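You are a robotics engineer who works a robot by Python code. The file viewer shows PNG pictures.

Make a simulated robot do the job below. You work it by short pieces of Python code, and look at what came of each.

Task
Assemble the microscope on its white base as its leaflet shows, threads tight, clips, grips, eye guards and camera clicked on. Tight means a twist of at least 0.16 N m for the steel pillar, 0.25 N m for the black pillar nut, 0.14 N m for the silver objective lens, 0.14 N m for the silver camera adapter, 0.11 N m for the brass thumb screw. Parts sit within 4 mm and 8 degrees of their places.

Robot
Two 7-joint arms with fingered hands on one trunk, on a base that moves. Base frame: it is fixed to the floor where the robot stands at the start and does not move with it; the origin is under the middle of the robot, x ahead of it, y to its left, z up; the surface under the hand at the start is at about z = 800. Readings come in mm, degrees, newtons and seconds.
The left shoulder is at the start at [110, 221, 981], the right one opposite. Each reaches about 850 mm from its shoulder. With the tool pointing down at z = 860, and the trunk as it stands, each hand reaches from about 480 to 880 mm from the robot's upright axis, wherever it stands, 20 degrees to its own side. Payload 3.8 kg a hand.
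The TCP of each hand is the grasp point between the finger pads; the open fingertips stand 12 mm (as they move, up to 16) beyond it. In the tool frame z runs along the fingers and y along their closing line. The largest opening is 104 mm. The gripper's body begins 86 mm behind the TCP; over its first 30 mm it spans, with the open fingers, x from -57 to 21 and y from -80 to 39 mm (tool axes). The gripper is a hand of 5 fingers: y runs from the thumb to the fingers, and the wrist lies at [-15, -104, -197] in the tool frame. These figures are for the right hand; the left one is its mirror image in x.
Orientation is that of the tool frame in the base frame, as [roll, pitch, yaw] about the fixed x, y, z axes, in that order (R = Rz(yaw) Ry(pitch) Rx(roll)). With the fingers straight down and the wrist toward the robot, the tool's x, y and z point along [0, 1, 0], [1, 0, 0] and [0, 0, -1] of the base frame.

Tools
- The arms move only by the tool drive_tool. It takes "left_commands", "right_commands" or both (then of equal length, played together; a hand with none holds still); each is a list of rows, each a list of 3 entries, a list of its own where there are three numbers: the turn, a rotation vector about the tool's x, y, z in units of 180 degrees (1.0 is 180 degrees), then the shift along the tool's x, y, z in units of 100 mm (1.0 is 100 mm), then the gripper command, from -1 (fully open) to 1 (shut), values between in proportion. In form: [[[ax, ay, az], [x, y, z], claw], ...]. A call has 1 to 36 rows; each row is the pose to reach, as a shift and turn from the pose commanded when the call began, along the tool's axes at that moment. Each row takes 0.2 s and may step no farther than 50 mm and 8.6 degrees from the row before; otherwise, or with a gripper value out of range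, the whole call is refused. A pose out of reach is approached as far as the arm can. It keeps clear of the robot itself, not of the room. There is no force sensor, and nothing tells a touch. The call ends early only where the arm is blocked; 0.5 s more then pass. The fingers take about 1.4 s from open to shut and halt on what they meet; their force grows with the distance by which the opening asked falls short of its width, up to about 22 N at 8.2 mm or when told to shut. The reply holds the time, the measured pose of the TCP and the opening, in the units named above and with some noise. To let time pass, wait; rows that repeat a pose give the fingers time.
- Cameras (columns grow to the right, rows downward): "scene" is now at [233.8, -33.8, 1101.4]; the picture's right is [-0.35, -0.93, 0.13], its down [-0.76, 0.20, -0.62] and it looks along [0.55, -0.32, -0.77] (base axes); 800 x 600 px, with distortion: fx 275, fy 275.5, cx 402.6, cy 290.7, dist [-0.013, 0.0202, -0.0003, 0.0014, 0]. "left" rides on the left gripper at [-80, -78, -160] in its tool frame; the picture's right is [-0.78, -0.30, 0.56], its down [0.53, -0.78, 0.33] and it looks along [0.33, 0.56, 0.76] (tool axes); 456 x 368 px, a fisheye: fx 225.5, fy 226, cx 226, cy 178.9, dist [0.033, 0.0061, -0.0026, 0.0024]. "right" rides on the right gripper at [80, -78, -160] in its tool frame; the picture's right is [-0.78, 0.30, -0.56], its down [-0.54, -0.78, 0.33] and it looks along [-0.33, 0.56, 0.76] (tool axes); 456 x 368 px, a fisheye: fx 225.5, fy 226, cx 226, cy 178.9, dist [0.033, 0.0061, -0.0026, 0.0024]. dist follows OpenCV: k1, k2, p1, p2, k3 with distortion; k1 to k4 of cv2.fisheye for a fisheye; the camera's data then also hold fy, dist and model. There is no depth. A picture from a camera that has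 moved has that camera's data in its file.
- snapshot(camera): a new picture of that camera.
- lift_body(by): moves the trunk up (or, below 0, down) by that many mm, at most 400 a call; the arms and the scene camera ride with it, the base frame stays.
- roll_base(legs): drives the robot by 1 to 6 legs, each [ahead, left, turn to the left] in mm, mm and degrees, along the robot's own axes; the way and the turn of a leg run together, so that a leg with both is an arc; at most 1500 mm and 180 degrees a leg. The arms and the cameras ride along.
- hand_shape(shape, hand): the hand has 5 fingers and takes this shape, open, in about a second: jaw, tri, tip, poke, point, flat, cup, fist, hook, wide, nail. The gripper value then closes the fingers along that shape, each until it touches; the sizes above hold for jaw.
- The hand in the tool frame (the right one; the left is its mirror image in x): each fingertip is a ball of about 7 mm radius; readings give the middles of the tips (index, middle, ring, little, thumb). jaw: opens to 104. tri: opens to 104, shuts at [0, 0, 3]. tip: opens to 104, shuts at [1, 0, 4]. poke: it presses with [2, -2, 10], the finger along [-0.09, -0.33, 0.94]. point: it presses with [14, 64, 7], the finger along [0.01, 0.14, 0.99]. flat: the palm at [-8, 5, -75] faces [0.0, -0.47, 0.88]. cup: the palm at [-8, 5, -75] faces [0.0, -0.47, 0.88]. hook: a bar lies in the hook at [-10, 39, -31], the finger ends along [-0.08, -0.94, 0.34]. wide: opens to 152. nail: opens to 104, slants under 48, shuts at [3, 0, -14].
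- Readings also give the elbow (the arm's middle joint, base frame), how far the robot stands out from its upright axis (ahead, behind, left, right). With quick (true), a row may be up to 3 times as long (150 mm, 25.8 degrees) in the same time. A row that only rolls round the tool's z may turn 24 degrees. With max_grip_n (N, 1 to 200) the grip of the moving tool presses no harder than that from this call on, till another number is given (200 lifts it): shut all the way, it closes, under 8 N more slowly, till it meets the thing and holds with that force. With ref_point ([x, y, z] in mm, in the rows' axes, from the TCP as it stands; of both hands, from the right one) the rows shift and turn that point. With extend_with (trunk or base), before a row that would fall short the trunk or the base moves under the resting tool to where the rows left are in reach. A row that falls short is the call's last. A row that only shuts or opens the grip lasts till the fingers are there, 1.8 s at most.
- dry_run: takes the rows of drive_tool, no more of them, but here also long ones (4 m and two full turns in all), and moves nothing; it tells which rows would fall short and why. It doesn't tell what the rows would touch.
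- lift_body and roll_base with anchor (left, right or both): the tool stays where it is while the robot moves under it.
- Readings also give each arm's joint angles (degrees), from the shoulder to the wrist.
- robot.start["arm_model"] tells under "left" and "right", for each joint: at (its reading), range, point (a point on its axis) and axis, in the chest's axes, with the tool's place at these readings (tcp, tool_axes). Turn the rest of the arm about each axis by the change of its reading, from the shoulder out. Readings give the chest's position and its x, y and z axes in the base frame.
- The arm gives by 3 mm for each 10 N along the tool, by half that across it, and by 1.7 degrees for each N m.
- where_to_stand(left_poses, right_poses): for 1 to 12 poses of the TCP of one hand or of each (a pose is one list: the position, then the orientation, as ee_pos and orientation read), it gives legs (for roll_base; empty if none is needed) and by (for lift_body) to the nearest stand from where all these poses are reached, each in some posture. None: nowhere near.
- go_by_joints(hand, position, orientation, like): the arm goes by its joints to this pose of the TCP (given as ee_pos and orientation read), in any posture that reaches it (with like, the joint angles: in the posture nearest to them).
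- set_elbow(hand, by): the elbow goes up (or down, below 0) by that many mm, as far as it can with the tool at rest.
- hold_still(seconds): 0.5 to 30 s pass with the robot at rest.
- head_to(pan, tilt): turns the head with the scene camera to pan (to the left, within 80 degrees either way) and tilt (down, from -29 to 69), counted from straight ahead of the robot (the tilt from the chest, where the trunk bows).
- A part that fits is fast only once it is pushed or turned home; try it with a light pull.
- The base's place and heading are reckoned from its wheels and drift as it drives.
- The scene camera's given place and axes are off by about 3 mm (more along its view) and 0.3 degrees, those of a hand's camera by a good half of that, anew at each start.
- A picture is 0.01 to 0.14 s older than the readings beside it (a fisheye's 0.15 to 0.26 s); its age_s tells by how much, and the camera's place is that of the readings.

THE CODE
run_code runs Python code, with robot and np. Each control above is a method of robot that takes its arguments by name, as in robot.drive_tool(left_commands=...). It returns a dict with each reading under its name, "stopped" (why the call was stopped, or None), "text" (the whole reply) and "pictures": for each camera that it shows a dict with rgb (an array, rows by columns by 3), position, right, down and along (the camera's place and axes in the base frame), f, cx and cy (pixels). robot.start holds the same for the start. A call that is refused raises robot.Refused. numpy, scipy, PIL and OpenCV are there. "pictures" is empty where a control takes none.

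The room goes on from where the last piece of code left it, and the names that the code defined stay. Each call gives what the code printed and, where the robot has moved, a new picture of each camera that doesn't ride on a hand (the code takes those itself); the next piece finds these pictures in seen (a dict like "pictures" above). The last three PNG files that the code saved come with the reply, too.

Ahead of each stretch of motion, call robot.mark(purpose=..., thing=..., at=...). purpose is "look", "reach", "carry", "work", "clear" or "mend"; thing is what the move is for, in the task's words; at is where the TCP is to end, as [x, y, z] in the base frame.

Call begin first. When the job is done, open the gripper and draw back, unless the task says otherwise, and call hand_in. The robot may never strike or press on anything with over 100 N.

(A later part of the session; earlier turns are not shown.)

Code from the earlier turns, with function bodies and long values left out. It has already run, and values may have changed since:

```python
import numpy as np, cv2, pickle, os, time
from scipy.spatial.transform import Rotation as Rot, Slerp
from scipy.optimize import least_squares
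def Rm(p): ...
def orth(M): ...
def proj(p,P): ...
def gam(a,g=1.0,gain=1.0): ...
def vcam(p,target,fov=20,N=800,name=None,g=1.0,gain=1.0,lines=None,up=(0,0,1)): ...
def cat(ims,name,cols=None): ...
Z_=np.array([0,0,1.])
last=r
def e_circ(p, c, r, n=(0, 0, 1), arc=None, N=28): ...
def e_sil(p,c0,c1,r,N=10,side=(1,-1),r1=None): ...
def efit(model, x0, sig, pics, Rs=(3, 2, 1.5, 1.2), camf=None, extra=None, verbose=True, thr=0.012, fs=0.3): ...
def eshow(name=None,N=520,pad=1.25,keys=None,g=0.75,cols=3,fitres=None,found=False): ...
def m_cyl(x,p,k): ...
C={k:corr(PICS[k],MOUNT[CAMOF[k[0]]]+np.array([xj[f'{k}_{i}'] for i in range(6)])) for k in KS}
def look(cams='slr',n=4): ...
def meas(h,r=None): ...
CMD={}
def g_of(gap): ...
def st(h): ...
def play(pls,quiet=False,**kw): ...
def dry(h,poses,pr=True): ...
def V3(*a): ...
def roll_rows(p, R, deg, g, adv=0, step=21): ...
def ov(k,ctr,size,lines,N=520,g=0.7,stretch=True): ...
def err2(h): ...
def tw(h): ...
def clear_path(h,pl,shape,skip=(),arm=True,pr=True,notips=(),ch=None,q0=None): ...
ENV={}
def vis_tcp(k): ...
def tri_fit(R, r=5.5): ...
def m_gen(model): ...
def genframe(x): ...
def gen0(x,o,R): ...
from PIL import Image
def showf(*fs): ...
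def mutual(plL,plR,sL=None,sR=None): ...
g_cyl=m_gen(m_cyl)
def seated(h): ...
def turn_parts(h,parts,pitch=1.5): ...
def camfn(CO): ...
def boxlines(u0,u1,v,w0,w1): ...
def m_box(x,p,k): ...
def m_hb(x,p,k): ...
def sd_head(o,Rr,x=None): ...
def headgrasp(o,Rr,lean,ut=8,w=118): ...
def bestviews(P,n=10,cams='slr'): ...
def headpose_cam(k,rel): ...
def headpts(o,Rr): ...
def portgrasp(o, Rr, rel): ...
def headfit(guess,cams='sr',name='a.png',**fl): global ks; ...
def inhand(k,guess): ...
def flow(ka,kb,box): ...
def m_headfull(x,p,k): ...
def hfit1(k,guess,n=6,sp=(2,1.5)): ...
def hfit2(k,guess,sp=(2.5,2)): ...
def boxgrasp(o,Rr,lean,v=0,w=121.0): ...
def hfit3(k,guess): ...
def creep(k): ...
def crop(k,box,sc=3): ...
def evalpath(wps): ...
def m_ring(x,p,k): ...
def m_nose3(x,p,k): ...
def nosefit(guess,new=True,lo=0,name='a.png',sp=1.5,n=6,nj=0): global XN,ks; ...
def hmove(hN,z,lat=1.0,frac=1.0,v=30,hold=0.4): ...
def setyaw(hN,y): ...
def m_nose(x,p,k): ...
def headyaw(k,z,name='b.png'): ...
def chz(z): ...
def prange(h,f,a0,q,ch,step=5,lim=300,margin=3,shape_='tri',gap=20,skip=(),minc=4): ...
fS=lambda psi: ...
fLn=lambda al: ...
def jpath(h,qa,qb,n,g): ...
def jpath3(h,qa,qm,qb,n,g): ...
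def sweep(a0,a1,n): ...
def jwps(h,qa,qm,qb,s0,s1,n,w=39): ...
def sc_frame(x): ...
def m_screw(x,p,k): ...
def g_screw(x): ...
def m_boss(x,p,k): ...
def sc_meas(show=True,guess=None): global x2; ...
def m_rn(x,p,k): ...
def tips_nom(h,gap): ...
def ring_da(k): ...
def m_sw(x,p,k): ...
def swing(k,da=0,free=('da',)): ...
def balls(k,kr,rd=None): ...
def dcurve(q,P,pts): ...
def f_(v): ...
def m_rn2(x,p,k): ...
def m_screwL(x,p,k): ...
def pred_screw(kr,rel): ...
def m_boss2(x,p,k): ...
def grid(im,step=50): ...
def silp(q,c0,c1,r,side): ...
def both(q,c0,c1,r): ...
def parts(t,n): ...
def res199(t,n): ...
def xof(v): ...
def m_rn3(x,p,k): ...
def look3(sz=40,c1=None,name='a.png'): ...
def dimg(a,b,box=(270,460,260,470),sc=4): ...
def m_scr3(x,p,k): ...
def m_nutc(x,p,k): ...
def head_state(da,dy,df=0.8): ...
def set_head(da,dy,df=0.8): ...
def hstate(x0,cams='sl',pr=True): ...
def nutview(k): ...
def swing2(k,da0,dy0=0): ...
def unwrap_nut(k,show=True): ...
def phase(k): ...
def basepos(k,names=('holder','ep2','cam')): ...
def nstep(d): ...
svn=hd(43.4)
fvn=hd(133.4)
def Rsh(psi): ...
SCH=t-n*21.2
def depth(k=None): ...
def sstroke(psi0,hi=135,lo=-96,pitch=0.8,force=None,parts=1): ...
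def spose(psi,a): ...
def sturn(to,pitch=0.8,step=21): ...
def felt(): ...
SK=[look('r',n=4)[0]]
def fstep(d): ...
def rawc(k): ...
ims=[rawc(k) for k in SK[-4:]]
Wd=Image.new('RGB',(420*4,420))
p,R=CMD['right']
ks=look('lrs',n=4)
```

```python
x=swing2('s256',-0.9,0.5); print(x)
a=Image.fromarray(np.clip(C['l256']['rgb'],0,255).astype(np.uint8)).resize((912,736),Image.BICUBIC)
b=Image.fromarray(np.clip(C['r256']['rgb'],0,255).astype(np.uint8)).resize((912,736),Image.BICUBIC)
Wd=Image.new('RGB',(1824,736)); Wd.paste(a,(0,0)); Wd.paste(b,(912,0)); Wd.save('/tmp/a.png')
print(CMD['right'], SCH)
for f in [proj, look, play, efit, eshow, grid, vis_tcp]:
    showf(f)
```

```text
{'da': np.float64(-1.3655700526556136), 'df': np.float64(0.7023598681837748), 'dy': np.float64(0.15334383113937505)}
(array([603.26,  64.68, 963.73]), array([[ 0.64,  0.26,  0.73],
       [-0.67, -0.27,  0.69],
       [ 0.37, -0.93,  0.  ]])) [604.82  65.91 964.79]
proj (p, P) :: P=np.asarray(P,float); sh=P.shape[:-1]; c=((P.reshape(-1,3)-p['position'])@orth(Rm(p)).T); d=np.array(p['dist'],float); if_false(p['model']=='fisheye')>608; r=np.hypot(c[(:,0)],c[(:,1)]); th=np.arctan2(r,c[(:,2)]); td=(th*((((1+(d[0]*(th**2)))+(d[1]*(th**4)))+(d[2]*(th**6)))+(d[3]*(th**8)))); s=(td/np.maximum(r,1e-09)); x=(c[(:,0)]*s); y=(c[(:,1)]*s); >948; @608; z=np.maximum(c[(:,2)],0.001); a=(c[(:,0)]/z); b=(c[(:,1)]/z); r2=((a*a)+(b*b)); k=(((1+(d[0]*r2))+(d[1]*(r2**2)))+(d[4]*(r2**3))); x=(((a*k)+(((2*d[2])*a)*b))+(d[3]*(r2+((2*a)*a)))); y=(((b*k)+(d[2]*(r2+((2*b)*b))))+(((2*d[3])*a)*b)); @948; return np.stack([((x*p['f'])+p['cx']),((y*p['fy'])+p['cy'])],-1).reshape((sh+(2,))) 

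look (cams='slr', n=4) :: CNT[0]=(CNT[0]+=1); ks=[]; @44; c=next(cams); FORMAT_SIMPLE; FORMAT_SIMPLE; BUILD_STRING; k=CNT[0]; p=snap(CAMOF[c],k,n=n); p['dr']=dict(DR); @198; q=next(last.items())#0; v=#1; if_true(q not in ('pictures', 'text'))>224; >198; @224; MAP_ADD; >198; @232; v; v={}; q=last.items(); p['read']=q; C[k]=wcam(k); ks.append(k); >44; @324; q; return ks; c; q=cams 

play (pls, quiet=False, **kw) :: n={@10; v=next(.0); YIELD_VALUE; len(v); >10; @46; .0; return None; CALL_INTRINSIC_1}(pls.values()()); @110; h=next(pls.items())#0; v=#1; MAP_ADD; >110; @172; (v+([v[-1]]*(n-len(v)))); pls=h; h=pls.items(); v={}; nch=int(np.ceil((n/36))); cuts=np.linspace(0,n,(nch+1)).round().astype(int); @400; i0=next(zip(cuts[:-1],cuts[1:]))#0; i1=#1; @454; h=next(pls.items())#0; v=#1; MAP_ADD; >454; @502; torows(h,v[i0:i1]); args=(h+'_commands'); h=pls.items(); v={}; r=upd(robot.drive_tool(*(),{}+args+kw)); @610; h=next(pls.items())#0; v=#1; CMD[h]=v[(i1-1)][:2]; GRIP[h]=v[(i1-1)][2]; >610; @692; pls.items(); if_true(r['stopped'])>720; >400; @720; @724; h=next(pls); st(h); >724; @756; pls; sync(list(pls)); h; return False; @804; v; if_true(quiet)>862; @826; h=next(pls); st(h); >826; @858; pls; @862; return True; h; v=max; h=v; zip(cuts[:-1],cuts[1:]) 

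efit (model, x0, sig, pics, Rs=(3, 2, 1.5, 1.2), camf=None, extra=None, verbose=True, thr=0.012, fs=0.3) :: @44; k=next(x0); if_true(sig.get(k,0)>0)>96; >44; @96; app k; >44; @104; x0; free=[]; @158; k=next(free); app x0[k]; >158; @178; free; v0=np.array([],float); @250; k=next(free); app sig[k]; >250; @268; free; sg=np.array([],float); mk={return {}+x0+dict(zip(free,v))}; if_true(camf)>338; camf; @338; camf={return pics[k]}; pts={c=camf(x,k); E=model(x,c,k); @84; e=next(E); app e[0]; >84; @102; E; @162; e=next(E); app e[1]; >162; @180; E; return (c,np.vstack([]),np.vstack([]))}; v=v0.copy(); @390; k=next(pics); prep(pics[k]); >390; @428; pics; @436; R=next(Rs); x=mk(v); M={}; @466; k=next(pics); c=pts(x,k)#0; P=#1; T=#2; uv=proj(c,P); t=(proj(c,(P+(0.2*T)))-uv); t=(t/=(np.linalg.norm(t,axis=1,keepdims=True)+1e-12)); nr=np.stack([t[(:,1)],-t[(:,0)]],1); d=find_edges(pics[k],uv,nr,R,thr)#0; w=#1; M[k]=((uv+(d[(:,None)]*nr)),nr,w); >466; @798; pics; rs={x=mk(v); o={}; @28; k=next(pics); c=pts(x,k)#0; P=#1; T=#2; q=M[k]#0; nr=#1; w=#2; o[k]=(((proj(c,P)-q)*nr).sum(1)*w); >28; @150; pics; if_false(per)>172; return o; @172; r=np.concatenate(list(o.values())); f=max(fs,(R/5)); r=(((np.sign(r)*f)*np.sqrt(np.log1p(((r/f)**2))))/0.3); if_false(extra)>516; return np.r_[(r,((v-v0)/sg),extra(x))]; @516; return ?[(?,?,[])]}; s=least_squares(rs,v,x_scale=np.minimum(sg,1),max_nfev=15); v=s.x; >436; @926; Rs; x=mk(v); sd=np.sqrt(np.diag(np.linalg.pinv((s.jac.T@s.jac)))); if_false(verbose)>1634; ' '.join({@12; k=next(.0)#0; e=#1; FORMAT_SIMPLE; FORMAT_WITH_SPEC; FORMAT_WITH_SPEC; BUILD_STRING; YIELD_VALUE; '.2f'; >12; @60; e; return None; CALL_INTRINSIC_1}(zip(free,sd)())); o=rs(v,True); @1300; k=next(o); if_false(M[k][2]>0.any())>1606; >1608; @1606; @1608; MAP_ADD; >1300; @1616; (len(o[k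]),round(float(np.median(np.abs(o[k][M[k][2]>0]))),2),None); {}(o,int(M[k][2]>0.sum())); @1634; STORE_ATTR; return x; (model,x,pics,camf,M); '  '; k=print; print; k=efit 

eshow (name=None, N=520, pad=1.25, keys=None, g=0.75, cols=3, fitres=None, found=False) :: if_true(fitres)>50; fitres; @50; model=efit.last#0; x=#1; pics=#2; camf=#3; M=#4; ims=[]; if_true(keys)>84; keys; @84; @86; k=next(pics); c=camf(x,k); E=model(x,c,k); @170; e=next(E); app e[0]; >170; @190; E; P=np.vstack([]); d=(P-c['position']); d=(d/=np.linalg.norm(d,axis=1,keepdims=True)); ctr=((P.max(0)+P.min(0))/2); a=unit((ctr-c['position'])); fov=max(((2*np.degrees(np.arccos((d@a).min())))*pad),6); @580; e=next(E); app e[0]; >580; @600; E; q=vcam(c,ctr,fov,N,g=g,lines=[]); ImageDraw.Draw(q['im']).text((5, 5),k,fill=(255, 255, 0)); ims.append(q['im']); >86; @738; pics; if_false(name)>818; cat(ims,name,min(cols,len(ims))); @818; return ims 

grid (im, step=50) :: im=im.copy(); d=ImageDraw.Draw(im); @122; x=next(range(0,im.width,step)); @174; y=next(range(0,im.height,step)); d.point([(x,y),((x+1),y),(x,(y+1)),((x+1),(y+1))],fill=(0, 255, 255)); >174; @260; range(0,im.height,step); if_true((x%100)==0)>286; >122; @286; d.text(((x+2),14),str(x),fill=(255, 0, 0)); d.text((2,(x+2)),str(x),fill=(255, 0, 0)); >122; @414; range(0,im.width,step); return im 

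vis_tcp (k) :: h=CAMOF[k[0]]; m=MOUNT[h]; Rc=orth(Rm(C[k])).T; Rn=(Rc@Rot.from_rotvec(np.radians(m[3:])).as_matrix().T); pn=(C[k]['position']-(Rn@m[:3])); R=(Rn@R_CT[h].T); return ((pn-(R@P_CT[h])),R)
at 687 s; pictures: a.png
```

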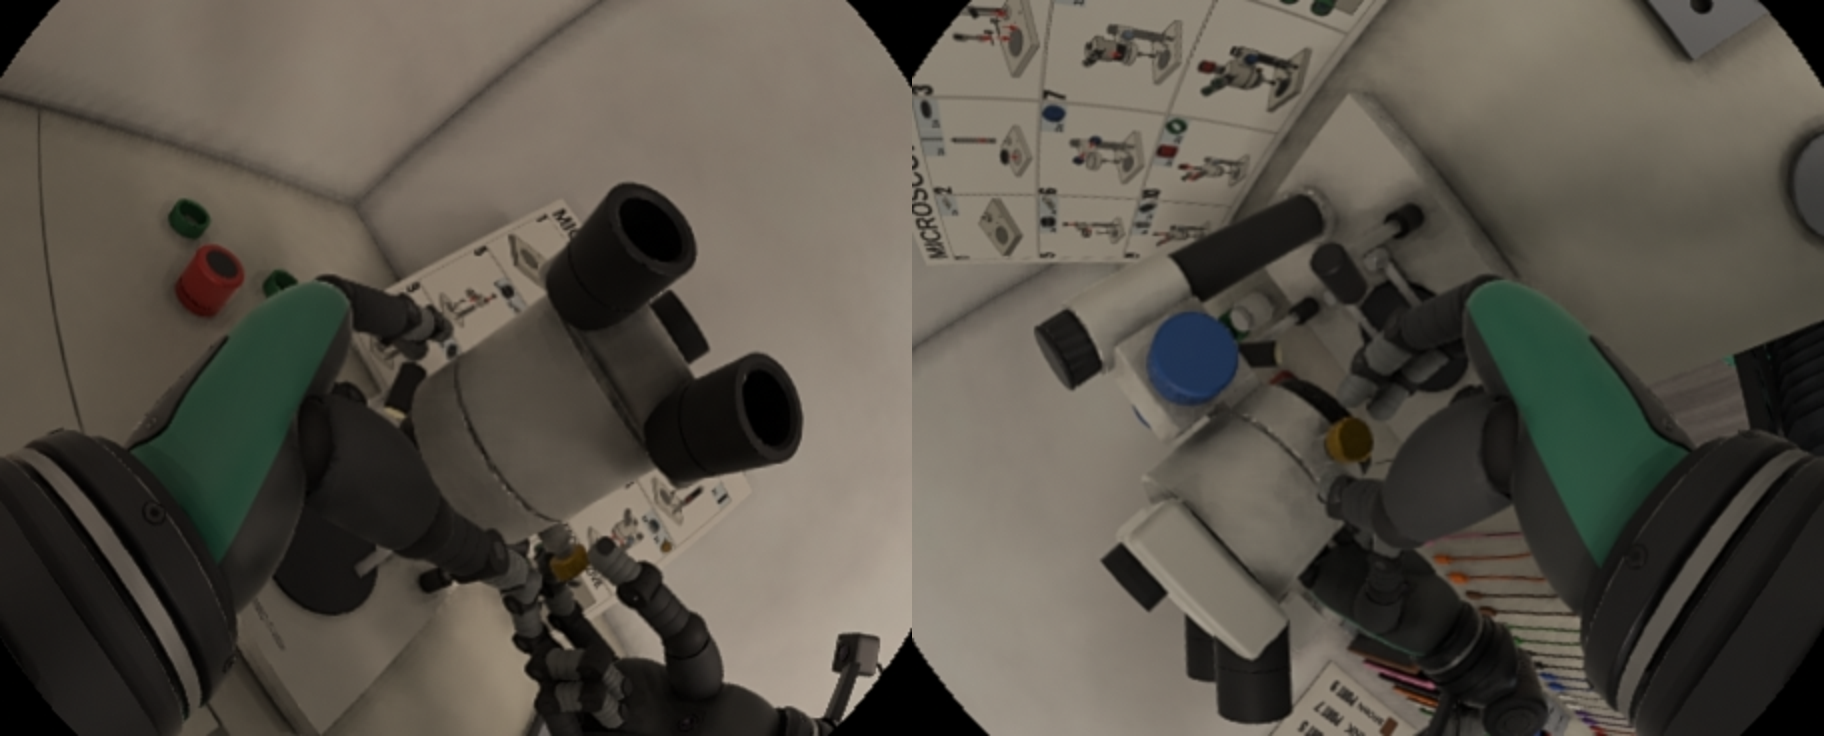

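```python
for f in [m_cyl, g_cyl, m_gen, gen0, genframe, e_circ, e_sil, vcam, ov, cat]:
    showf(f)
print(ENV['tscrew'], ENV['tboss'])
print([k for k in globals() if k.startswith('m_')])
```

```text
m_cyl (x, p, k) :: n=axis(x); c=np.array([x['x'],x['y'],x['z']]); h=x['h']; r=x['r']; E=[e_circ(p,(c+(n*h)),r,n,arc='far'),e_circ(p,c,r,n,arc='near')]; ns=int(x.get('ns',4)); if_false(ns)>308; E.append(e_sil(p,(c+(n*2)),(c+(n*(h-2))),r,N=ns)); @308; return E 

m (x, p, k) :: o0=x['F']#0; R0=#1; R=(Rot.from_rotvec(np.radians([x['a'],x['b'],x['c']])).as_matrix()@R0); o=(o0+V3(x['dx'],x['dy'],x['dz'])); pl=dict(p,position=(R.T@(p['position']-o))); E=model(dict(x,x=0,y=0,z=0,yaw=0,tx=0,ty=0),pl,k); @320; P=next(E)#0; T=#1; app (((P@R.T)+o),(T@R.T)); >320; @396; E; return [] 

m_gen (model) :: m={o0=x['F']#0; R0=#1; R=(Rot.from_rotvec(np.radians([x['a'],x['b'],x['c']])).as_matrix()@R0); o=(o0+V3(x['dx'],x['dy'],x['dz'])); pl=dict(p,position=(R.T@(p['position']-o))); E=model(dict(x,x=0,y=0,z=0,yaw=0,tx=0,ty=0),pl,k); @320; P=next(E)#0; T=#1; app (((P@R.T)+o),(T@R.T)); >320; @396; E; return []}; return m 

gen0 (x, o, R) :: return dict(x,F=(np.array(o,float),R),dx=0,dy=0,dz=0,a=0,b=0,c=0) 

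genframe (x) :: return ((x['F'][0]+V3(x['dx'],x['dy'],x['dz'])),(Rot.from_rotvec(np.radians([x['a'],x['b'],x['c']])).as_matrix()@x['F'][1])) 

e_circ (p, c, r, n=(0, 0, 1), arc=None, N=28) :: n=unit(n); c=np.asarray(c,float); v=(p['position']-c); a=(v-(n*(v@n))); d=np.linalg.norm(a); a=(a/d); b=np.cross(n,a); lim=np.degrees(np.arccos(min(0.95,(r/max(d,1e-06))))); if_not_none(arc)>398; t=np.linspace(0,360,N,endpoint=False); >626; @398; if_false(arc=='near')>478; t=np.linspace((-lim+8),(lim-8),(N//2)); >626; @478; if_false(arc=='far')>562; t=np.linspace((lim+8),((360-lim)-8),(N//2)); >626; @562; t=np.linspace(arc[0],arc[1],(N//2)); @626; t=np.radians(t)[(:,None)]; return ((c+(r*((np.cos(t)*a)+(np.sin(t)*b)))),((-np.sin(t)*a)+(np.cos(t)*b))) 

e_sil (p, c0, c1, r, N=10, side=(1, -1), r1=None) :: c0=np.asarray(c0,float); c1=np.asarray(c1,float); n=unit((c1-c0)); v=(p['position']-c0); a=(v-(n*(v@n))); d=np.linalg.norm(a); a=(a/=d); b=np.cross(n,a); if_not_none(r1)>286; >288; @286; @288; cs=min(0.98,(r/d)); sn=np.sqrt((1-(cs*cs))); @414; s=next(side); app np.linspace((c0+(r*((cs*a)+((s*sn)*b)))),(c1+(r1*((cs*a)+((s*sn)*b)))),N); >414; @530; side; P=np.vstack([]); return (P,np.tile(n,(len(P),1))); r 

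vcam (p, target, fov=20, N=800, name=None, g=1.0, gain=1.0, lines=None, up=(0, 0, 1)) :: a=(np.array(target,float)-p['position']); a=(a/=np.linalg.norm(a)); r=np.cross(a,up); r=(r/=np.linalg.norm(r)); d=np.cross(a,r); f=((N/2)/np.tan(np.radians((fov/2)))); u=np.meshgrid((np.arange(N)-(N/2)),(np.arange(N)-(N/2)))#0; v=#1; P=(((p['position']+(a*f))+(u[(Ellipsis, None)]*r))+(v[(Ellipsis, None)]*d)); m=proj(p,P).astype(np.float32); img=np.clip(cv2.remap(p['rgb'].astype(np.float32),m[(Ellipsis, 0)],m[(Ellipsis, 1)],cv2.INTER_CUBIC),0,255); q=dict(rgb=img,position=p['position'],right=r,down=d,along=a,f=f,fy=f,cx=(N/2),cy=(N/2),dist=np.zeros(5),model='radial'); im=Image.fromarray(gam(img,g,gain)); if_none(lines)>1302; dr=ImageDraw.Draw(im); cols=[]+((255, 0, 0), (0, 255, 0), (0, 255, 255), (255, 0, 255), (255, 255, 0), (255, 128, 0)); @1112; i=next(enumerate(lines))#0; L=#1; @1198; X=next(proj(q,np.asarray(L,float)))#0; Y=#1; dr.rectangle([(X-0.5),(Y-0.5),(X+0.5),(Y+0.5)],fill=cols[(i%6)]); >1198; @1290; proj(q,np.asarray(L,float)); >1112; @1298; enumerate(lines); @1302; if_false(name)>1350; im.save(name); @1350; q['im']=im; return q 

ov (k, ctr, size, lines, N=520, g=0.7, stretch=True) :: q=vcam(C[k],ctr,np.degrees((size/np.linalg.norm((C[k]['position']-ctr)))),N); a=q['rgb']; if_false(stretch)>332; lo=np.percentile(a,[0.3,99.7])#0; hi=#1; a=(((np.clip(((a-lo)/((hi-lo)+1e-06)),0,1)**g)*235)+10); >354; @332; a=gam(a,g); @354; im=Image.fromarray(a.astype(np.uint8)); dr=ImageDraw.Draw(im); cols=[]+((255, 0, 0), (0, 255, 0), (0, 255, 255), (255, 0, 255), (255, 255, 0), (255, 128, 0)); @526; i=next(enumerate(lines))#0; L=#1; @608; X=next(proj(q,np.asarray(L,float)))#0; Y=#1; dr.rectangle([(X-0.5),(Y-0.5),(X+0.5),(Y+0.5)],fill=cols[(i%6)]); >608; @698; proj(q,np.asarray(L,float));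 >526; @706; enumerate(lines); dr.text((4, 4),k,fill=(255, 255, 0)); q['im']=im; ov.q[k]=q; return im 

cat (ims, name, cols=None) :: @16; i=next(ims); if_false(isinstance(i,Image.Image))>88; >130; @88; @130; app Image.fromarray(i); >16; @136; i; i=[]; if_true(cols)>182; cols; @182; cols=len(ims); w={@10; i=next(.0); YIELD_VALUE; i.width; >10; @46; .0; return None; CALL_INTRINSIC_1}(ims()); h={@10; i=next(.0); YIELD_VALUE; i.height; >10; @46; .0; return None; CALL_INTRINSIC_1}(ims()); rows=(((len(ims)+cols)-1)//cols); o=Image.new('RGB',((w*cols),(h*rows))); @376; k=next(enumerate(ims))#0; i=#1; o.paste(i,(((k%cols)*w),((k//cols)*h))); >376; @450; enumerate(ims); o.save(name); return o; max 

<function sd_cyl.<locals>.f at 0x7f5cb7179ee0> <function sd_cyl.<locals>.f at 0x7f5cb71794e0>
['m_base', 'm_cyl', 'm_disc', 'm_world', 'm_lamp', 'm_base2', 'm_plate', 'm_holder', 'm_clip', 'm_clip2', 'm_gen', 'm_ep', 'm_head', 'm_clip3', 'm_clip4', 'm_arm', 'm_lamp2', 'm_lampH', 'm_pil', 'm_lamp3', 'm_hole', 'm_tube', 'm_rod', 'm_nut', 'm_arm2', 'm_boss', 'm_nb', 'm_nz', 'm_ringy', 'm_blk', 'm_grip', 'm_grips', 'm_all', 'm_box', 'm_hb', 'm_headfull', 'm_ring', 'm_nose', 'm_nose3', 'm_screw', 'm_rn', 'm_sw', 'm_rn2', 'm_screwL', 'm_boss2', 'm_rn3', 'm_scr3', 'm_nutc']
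at 687 s; pictures: none, as the robot has not moved
```

```python
showf(m_screw); showf(m_scr3)
# simple model: head end face circle at c, radius r, length h along +svn
def m_sh(x,p,k):
    c=SCH+x['u']*svn+x['v']*fvn+x['w']*Z_
    r=x['r'];h=x['h']
    c0=c-svn*h/2; c1=c+svn*h/2
    return [e_circ(p,c0,r,-svn,arc='far'),e_circ(p,c1,r,-svn,arc='near'),e_sil(p,c0,c1,r,N=3)]
x=efit(m_sh,dict(u=0,v=0,w=0,r=8.5,h=8),dict(u=2,v=2,w=2,r=1,h=1),{k:C[k] for k in ['r256','l256']})
eshow('/tmp/a.png',pad=2.5)
pv,Rv=vis_tcp('r256')
c=SCH+x['u']*svn+x['v']*fvn+x['w']*Z_
print(c, Rv.T@(c-pv), pv, meas('right')[0])
```

```text
m_screw (x, p, k) :: t=sc_frame(x)#0; n=#1; E=[]; u=(t-(n*x['Ls'])); hb=(t-(n*(x['Ls']+x['Lc']))); ht=(hb-(n*x['Lh'])); if_false(k[0]=='l')>514; a0=x.get('a0',1.0); if_false(a0<(x['Ls']-2))>256; E.append(e_sil(p,(t-(n*a0)),(u+(n*1.2)),x['rs'],N=7)); @256; if_false(a0<=1)>330; E.append(e_circ(p,t,x['rs'],n,arc=(-30, 30),N=6)); @330; E.append(e_circ(p,hb,x['rh'],n,arc=x.get('lb',(-35, 0)),N=12)); E.append(e_circ(p,ht,x['rh'],n,arc=x.get('lt',(-35, 0)),N=12)); @514; if_false(k[0]=='r')>824; E.append(e_circ(p,ht,x['rh'],n,arc=x.get('rt',(150, 285)),N=30)); E.append(e_circ(p,hb,x['rh'],n,arc=x.get('rb',(-65, 5)),N=20)); if_false(x.get('rtip',1))>824; E.append(e_circ(p,t,x['rs'],n,arc=(-50, 20),N=10)); @824; return E 

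m_scr3 (x, p, k) :: t=sc_frame(x)#0; n=#1; u=parts(t,n)#0; hb=#1; ht=#2; E=[]; if_false(k[0]=='l')>498; E.append(e_circ(p,ht,x['rh'],n,arc=x.get('lt',(-50, 10)),N=20)); E.append(e_sil(p,(hb-(n*1)),(ht+(n*2)),x['rh'],N=6,side=x.get('hs',(1,)))); b=(t-(n*x['dep'])); E.append(e_sil(p,(b+(n*1)),(b+(n*8)),6.94,N=8)); E.append(e_circ(p,b,6.94,n,arc=(-65, -35),N=8)); E.append(e_circ(p,b,6.94,n,arc=(35, 65),N=8)); return E; @498; E.append(e_circ(p,ht,x['rh'],n,arc='far',N=36)); E.append(e_circ(p,hb,x['rh'],n,arc='near',N=24)); return E 

u=-1.00±0.14 v=0.18±0.10 w=1.02±0.10 r=8.74±0.07 h=12.29±0.26
   {'r256': (34, 34, 0.29), 'l256': (25, 34, 0.24)}
[603.96  65.35 965.82] [ 1.98 -1.98  2.09] [601.68  64.71 963.25] [602.54  64.44 964.69]
at 687 s; pictures: a.png
```

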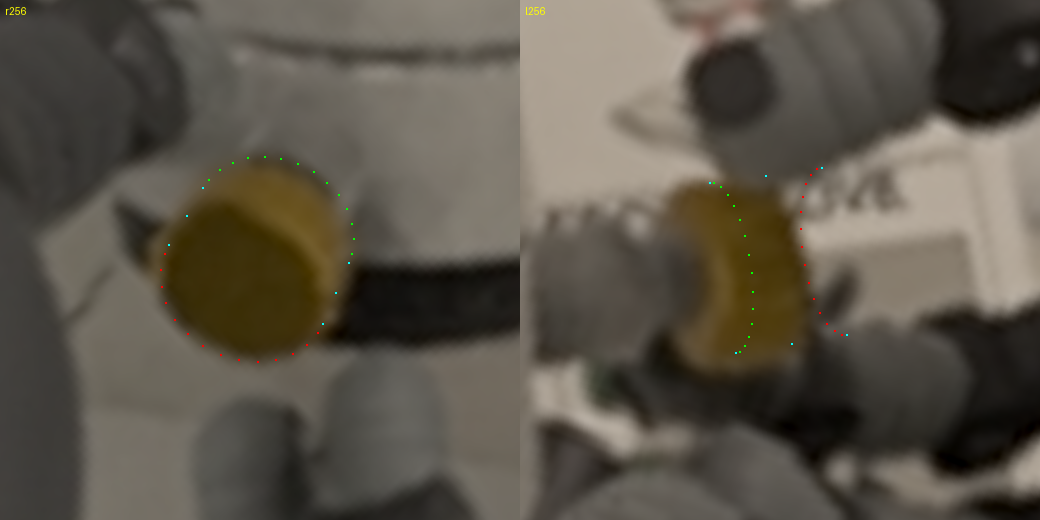

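```python
for k,v in list(globals().items()):
    if isinstance(v,dict) and 'rh' in v: print(k,{a:(round(float(b),2) if np.isscalar(b) else b) for a,b in v.items() if a in('rh','Lh','Lc','Ls','rs','dep')})
print([ (k, np.round(C[k]['read']['right_fingertips'],1)[[0,1,4]].tolist()) for k in SK[-8:]])
```

```text
xx {'Ls': 10.0, 'Lc': 6.06, 'Lh': 10.35, 'rs': 2.39, 'rh': 8.98}
xg {'Ls': 10.0, 'Lc': 6.06, 'Lh': 10.35, 'rs': 2.39, 'rh': 8.98}
x0 {'Ls': 10.0, 'Lc': 6.06, 'Lh': 10.35, 'rs': 2.39, 'rh': 8.98}
xs {'Ls': 10.0, 'Lc': 6.06, 'Lh': 10.35, 'rs': 2.39, 'rh': 8.98}
x2 {'Ls': 10.0, 'Lc': 6.06, 'Lh': 10.35, 'rs': 2.39, 'rh': 8.98}
x3 {'Ls': 10.0, 'Lc': 6.06, 'Lh': 10.35, 'rs': 2.39, 'rh': 8.98}
x4 {'Ls': 10.0, 'Lc': 6.06, 'Lh': 10.35, 'rs': 2.39, 'rh': 8.98, 'dep': 7.72}
x5 {'Ls': 10.0, 'Lc': 6.06, 'Lh': 10.35, 'rs': 2.39, 'rh': 8.98, 'dep': 7.27}
x6 {'Ls': 10.0, 'Lc': 6.06, 'Lh': 10.35, 'rs': 2.39, 'rh': 8.98, 'dep': 9.95}
[('r249', [[8.7, 11.7, 4.6], [-9.5, 12.0, 3.6], [1.2, -13.6, 3.0]]), ('r250', [[8.7, 11.7, 4.6], [-9.5, 12.0, 3.6], [-2.2, -13.4, 2.1]]), ('r251', [[8.7, 11.7, 4.6], [-9.1, 13.1, 5.2], [-2.2, -13.4, 2.1]]), ('r252', [[9.5, 10.9, 4.3], [-9.6, 11.3, 2.9], [-2.6, -13.4, 2.5]]), ('r253', [[7.3, 12.7, 4.3], [-7.9, 11.2, 2.8], [-2.9, -14.0, 2.0]]), ('r254', [[8.6, 12.2, 4.2], [-7.8, 11.9, 3.1], [-1.7, -13.5, 2.2]]), ('r255', [[7.4, 14.0, 4.6], [-9.7, 3.3, 0.4], [0.0, -12.9, 2.4]])]
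at 687 s; pictures: none, as the robot has not moved
```

```python
def fit_sh(k,z0,sz=0.01,sxy=3):
    pv,Rv=vis_tcp(k)
    def m(x,p,kk):
        c=pv+Rv@V3(x['x'],x['y'],x['z']); n=Rv[:,2]
        c0=c-n*10.35/2; c1=c+n*10.35/2
        return [e_circ(p,c0,8.98,-n,arc=(130,290),N=36),e_circ(p,c1,8.98,-n,arc=(-65,5),N=16)]
    x=efit(m,dict(x=0,y=0.5,z=z0),dict(x=sxy,y=sxy,z=sz),{k:C[k]},verbose=False,Rs=(2.5,2,1.5,1.2))
    return x,eshow(None,N=300,pad=2.2)[0]
ims=[]
for k in ['r249','r251','r253','r254','r255','r256']:
    x,im=fit_sh(k,4.0); ims.append(im); print(k,{a:round(float(b),2) for a,b in x.items()})
cat(ims,'/tmp/a.png',3)
```

```text
r249 {'x': -0.37, 'y': 0.65, 'z': 4.0}
r251 {'x': -0.86, 'y': 0.54, 'z': 4.0}
r253 {'x': 1.7, 'y': -0.86, 'z': 4.0}
r254 {'x': 0.28, 'y': -0.47, 'z': 4.0}
r255 {'x': -0.43, 'y': 0.21, 'z': 4.0}
r256 {'x': 0.47, 'y': -0.69, 'z': 4.0}
at 687 s; pictures: a.png
```

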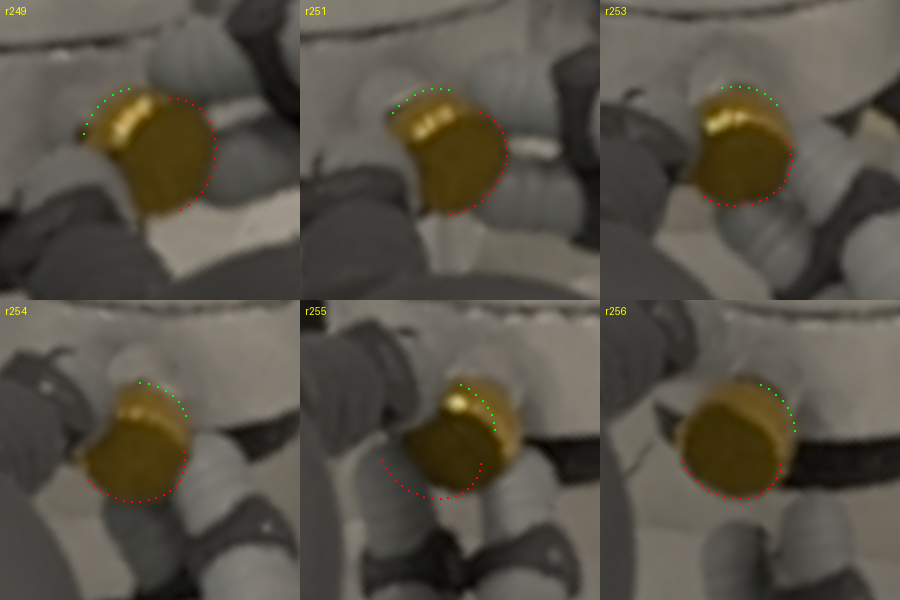

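```python
p,R=CMD['right']
p2=p+R@V3(0.4,-1.3,0)
robot.mark(purpose='work', thing='brass thumb screw', at=[float(v) for v in p2])
play({'right':[(p2,R,g_of(27)),(p2,R,1.0),(p2,R,1.0)]},quiet=True)
tw('right'); SK.append(look('r',n=2)[0])
fstep(10)
fstep(8)
cat([rawc(k) for k in SK[-3:]],'/tmp/a.png')
```

```text
lag deg [-0.3  -0.16 -0.2 ] pos [-0.37  1.23  0.32] gap 12.9 tips [  9.7  13.3   3.8 -10.1  12.5   3.5  -0.5 -13.6   1.6]
   lag deg [-0.   -0.11 -0.12] pos [0.23 0.9  0.56] gap 10.4 tips [  9.4  12.3   4.1  -7.5  11.8   4.7  -1.7 -14.1   2.2]
   lag deg [0.3  0.24 0.24] pos [ 1.07 -0.23  0.43] gap 10.0 tips [  9.4  12.3   4.1  -7.5  11.8   4.7  -2.4 -14.    2.2]
at 691 s; pictures: scene, a.png
```

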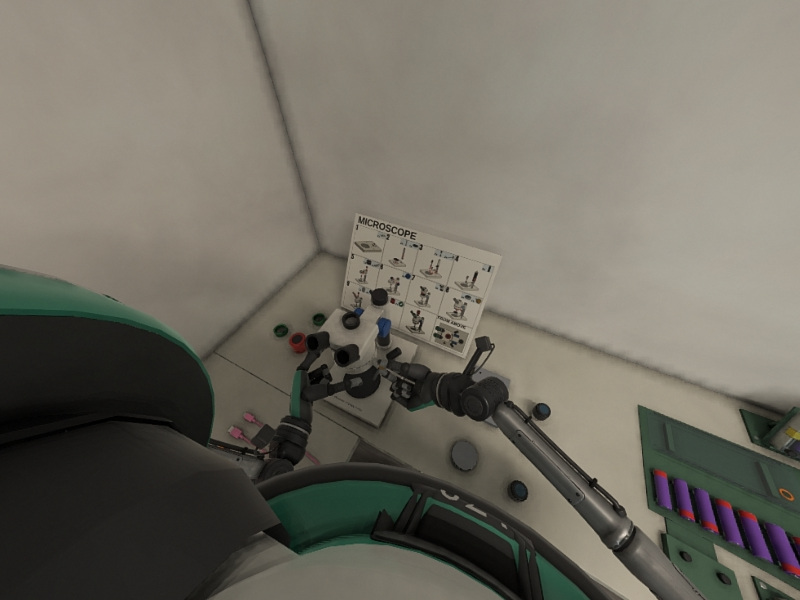

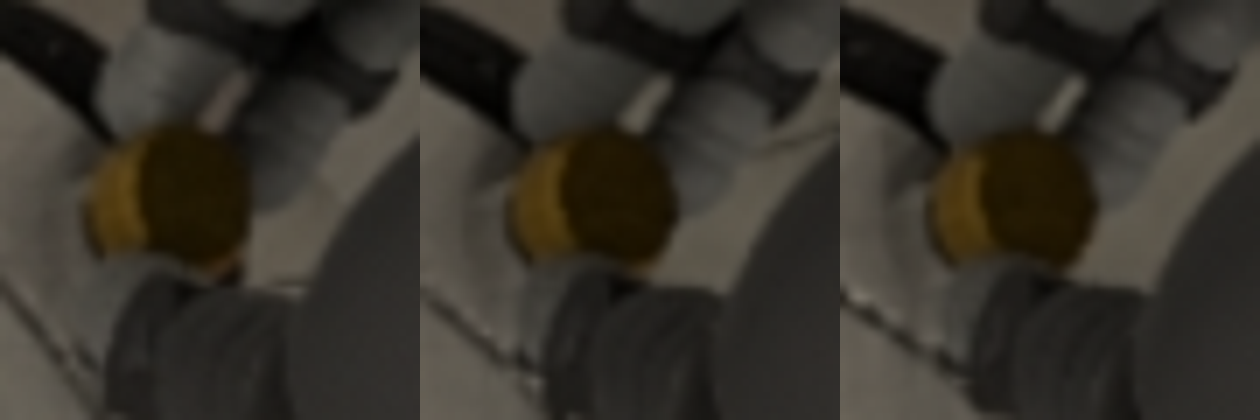

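```python
fstep(8)
def lagN(h,n=10):
    z=CMD[h][1][:,2]; v=[]
    for i in range(n):
        v+= [-q[1]@z for q in err2(h)]
    return np.mean(v),np.std(v)
showf(err2)
t0=last['t']
print(lagN('right',3), last['t']-t0)
```

```text
lag deg [-0.    0.01  0.04] pos [ 0.88 -0.38 -0.05] gap 9.1 tips [  9.   11.1   4.5  -7.5  11.8   4.7  -2.7 -13.1   1.8]
err2 (h) :: pp=snap(h); p=o2w(*tcp_from_cam(pp,h))#0; R=#1; e2=((p-CMD[h][0]),np.degrees(rvec((R@CMD[h][1].T)))); t=o2w(*fk(h,last[(h+'_joint angles')],chest_of(last)))#0; Rf=#1; e3=((t-CMD[h][0]),np.degrees(rvec((Rf@CMD[h][1].T)))); return (err(h),e2,e3) 

(np.float64(0.015528370419058801), np.float64(0.015820619787890806)) 0.0
at 692 s; pictures: scene
```

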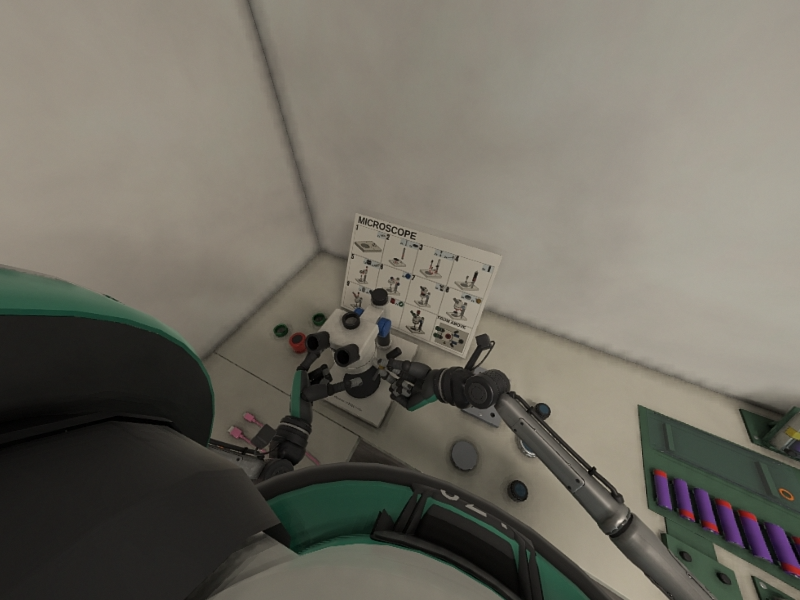

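```python
kA=look('r',n=12)[0]; kAl=look('l',n=12)[0]
p,R=CMD['right']
play({'right':[(p,R,g_of(27)),(p,R,g_of(27))]},quiet=True)
tw('right')
kB=look('r',n=12)[0]; kBl=look('l',n=12)[0]
showf(flow); showf(dimg)
cat([Image.fromarray(gam(C[k]['rgb'],0.7)).resize((912,736),Image.BICUBIC) for k in (kA,kB)],'/tmp/a.png')
print(kA,kB)
```

```text
lag deg [-0.2  -0.16 -0.19] pos [ 0.13 -0.62 -0.31] gap 27.5 tips [  8.5  21.4   4.2  -8.1  21.3   4.3   0.4 -21.    3.3]
flow (ka, kb, box) :: a=cv2.cvtColor(np.clip(C[ka]['rgb'],0,255).astype(np.float32),cv2.COLOR_RGB2GRAY); b=cv2.cvtColor(np.clip(C[kb]['rgb'],0,255).astype(np.float32),cv2.COLOR_RGB2GRAY); x0=box#0; y0=#1; x1=#2; y1=#3; Wm=np.eye(2,3,dtype=np.float32); Wm[(:,2)]=(x0,y0); cc=cv2.findTransformECC(a[(y0:y1,x0:x1)],b,Wm,cv2.MOTION_TRANSLATION,(3, 100, 1e-06),None,1)#0; Wm=#1; return (Wm[(:,2)]-(x0,y0)).round(2) 

dimg (a, b, box=(270, 460, 260, 470), sc=4) :: d=np.clip((128+(3*(C[b]['rgb'].astype(float)-C[a]['rgb'].astype(float)))),0,255).astype(np.uint8)[(box[0]:box[1],box[2]:box[3])]; return Image.fromarray(d).resize(((d.shape[1]*sc),(d.shape[0]*sc)),Image.BICUBIC) 

r261 r263
at 693 s; pictures: scene, a.png
```

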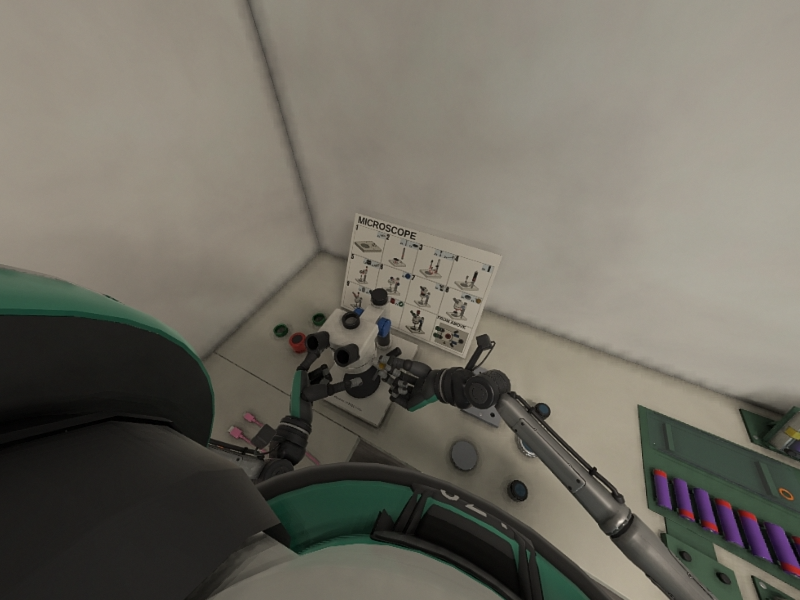

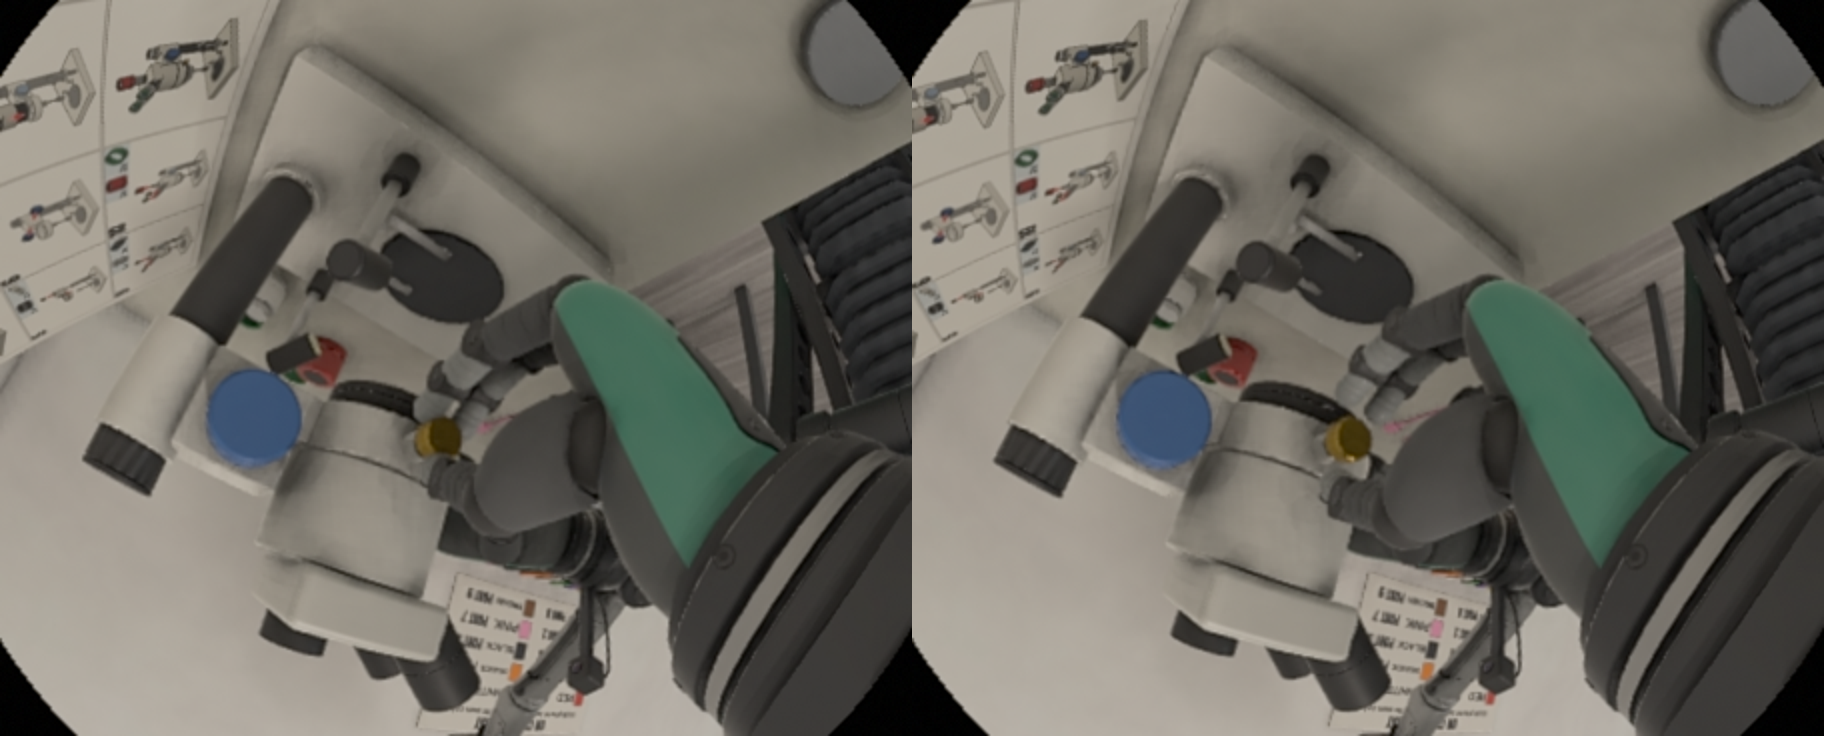

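```python
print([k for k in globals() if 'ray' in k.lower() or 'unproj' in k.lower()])
def pix2dir(p,uv):
    uv=np.asarray(uv,float); x=(uv[:,0]-p['cx'])/p['f']; y=(uv[:,1]-p['cy'])/p['fy']; td=np.hypot(x,y); d=np.array(p['dist'],float)
    th=td.copy()
    for i in range(20): th=td/(1+d[0]*th**2+d[1]*th**4+d[2]*th**6+d[3]*th**8)
    s=np.sin(th)/np.maximum(td,1e-9)
    c=np.stack([x*s,y*s,np.cos(th)],1)
    return c@orth(Rm(p))
def cast(o,D,names=None,maxd=900):
    t=np.full(len(D),20.); 
    fs=[f for n,f in ENV.items() if names is None or n in names]
    for i in range(150):
        P=o+D*t[:,None]; s=np.min([f(P) for f in fs],0); t=np.minimum(t+np.maximum(s,0)*0.9,maxd)
    return t
def springback(kA,kB,boxes,show=True):
    a=cv2.cvtColor(np.clip(C[kA]['rgb'],0,255).astype(np.float32),cv2.COLOR_RGB2GRAY); b=cv2.cvtColor(np.clip(C[kB]['rgb'],0,255).astype(np.float32),cv2.COLOR_RGB2GRAY)
    g=np.median(a)/np.median(b); a8=np.clip(a*1.3,0,255).astype(np.uint8); b8=np.clip(b*g*1.3,0,255).astype(np.uint8)
    m=np.zeros(a.shape,np.uint8)
    for x0,y0,x1,y1 in boxes: m[y0:y1,x0:x1]=255
    pts=cv2.goodFeaturesToTrack(a8,200,0.02,5,mask=m)
    q,s,e=cv2.calcOpticalFlowPyrLK(a8,b8,pts,None,winSize=(13,13),maxLevel=1)
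    u=pts[:,0][s[:,0]==1]; v=q[:,0][s[:,0]==1]
    p=C[kA]; D=pix2dir(p,u); t=cast(p['position'],D); P=p['position']+D*t[:,None]
    pv,Rv=vis_tcp(kA)
    def res(w):
        dR=Rot.from_rotvec(Rv@np.radians(w[:3])).as_matrix(); dp=Rv@w[3:]
        Pl=(P-pv-dp)@dR+pv
        return (proj(p,Pl)-v).ravel()
    s=least_squares(res,np.zeros(6),loss='soft_l1',f_scale=0.1)
    sd=np.sqrt(np.diag(np.linalg.inv(s.jac.T@s.jac)))*1.5*np.median(np.abs(s.fun))
    print(len(u),'rot(tool,deg)',s.x[:3].round(3),'+-',sd[:3].round(3),'shift',s.x[3:].round(2),'med',np.median(np.abs(s.fun)).round(3))
    return s.x
w=springback(kA,kB,[(8,10,125,170),(125,20,215,125),(385,5,450,55),(225,290,280,350)])
```

```text
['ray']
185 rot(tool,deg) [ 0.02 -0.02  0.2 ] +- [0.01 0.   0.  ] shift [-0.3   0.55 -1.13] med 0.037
at 693 s; pictures: none, as the robot has not moved
```

```python
def zoom(k,box,sc=14,lo=None,hi=None):
    a=C[k]['rgb'][box[1]:box[3],box[0]:box[2]].astype(np.float32)
    a=cv2.resize(a,None,fx=sc,fy=sc,interpolation=cv2.INTER_LANCZOS4)
    lo=np.percentile(a,1) if lo is None else lo; hi=np.percentile(a,97) if hi is None else hi
    return Image.fromarray(np.clip((a-lo)/(hi-lo)*255,0,255).astype(np.uint8))
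cat([zoom('r256',(200,202,236,238),hi=130),zoom('r261',(200,202,236,238),hi=130),zoom('r263',(200,202,236,238),hi=130),zoom('l256',(266,262,302,298),hi=130),zoom(kAl,(266,262,302,298),hi=130),zoom(kBl,(266,262,302,298),hi=130)],'/tmp/a.png',3)
```

```text
at 693 s; pictures: a.png
```

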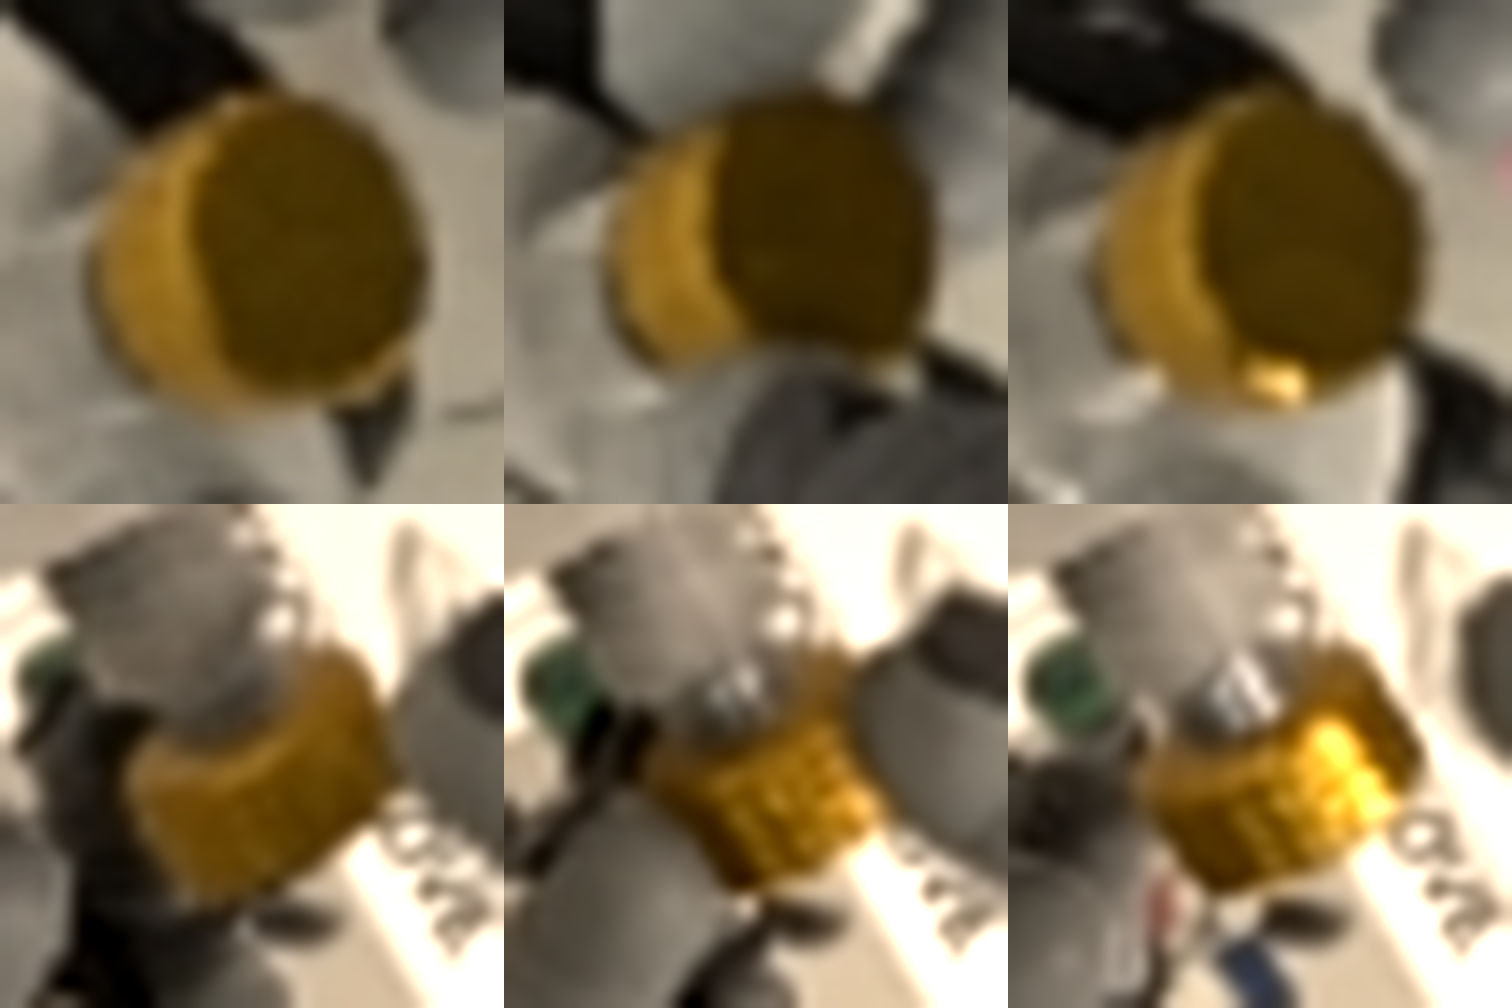

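```python
ims=[]
for k in ['r258','r259','r261','r263']:
    x,im=fit_sh(k,4.0); ims.append(im); print(k,{a:round(float(b),2) for a,b in x.items()})
cat(ims,'/tmp/a.png',4)
p,R=CMD['right']
rows=roll_rows(p,R,80,1.0,0,step=8)
print(dry('right',rows) if 'dry' in globals() else None)
showf(clear_path); showf(mutual); showf(dry)
```

```text
r258 {'x': -0.43, 'y': 0.82, 'z': 4.0}
r259 {'x': -0.3, 'y': 0.6, 'z': 4.0}
r261 {'x': 0.29, 'y': 0.26, 'z': 4.0}
r263 {'x': 1.62, 'y': -0.61, 'z': 4.0}
right dry: every row is in reach
every row is in reach
clear_path (h, pl, shape, skip=(), arm=True, pr=True, notips=(), ch=None, q0=None) :: if_not_none(q0)>62; >64; @62; @64; q=last[(h+'_joint angles')](q0,float); worst={}; emax=0; @114; i=next(enumerate(pl))#0; p=#1#0; R=#1; g=#2; if_false(arm)>288; if_not_none(ch)>188; >192; @188; @192; if_true(ch)>240; ch; @240; app chest_of(last); app q; CALL_INTRINSIC_1; q=[h](*w2o(p,R)+(p,R),{'margin',0})#0; e=#1; emax=max(emax,e); @288; if_false(arm)>354; >356; @354; @356; @368; d=next(h(p,R,shape,max(0,(52*(1-g))),skip,q,None,ch=ch,top=6,notips=notips))#0; nm=#1; part=#2; if_true(nm not in worst)>422; if_true(d<worst[nm][0])>422; >368; @422; worst[nm]=(d,nm,part,i); >368; @444; h(p,R,shape,max(0,(52*(1-g))),skip,q,None,ch=ch,top=6,notips=notips); >114; @452; clear; o=sorted(worst.values())[:5]; if_false(pr)>598; print(h,'clear',o,'ik',round(emax,1),'rows',len(pl)); @598; return o 

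mutual (plL, plR, sL=None, sR=None) :: n=max(len(plL),len(plR)); ch=chest_of(last); @114; h=next(CMD); MAP_ADD; >114; @186; np.array(last[(h+'_joint angles')]); qs=h; h=CMD; w=(1000000000.0,); @220; i=next(range(n)); S={}; @248; h=next((('left',plL,sL),('right',plR,sR)))#0; pl=#1; s=#2; p=pl[min(i,(len(pl)-1))]#0; R=#1; g=#2; app ch; app qs[h]; CALL_INTRINSIC_1; qs[h]=ik(*[h]+w2o(p,R),{'margin',0})#0; e=#1; if_true(s)>436; s; @436; S[h]=wspheres(h,p,R,SHAPE[h],max(0,(52*(1-g))),q=qs[h]); >248; @490; (('left',plL,sL),('right',plR,sR)); d=((np.linalg.norm((S['left'][(:,None,:3)]-S['right'][(None,:,:3)]),axis=2)-S['left'][(:,3,None)])-S['right'][(None,:,3)]); if_true(d.min()<w[0])>718; >220; @718; w=(round(float(d.min()),1),i,np.unravel_index(d.argmin(),d.shape)); >220; @888; range(n); print('mutual',w); return None; h; h={} 

dry (h, poses, pr=True) :: @16; q=next(poses); app (np.array(q[0],float),q[1],GRIP[h]); >16; @110; poses; pl=[]; if_false(len(pl)>36)>320; @294; i=next(np.linspace(0,(len(pl)-1),36).round().astype(int)); app pl[i]; >294; @312; np.linspace(0,(len(pl)-1),36).round().astype(int); pl=[]; @320; t=robot.dry_run(*(),{}+{(h+'_commands'),torows(h,pl)})['text']; t={@10; l=next(.0); if_true('fingertips' not in l)>32; >10; @32; YIELD_VALUE; l; >10; @44; .0; return None; CALL_INTRINSIC_1}(t.split('\n')()); if_false(pr)>516; print(h,'dry:',t); @516; return t; '\n'.join
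at 693 s; pictures: scene, a.png
```

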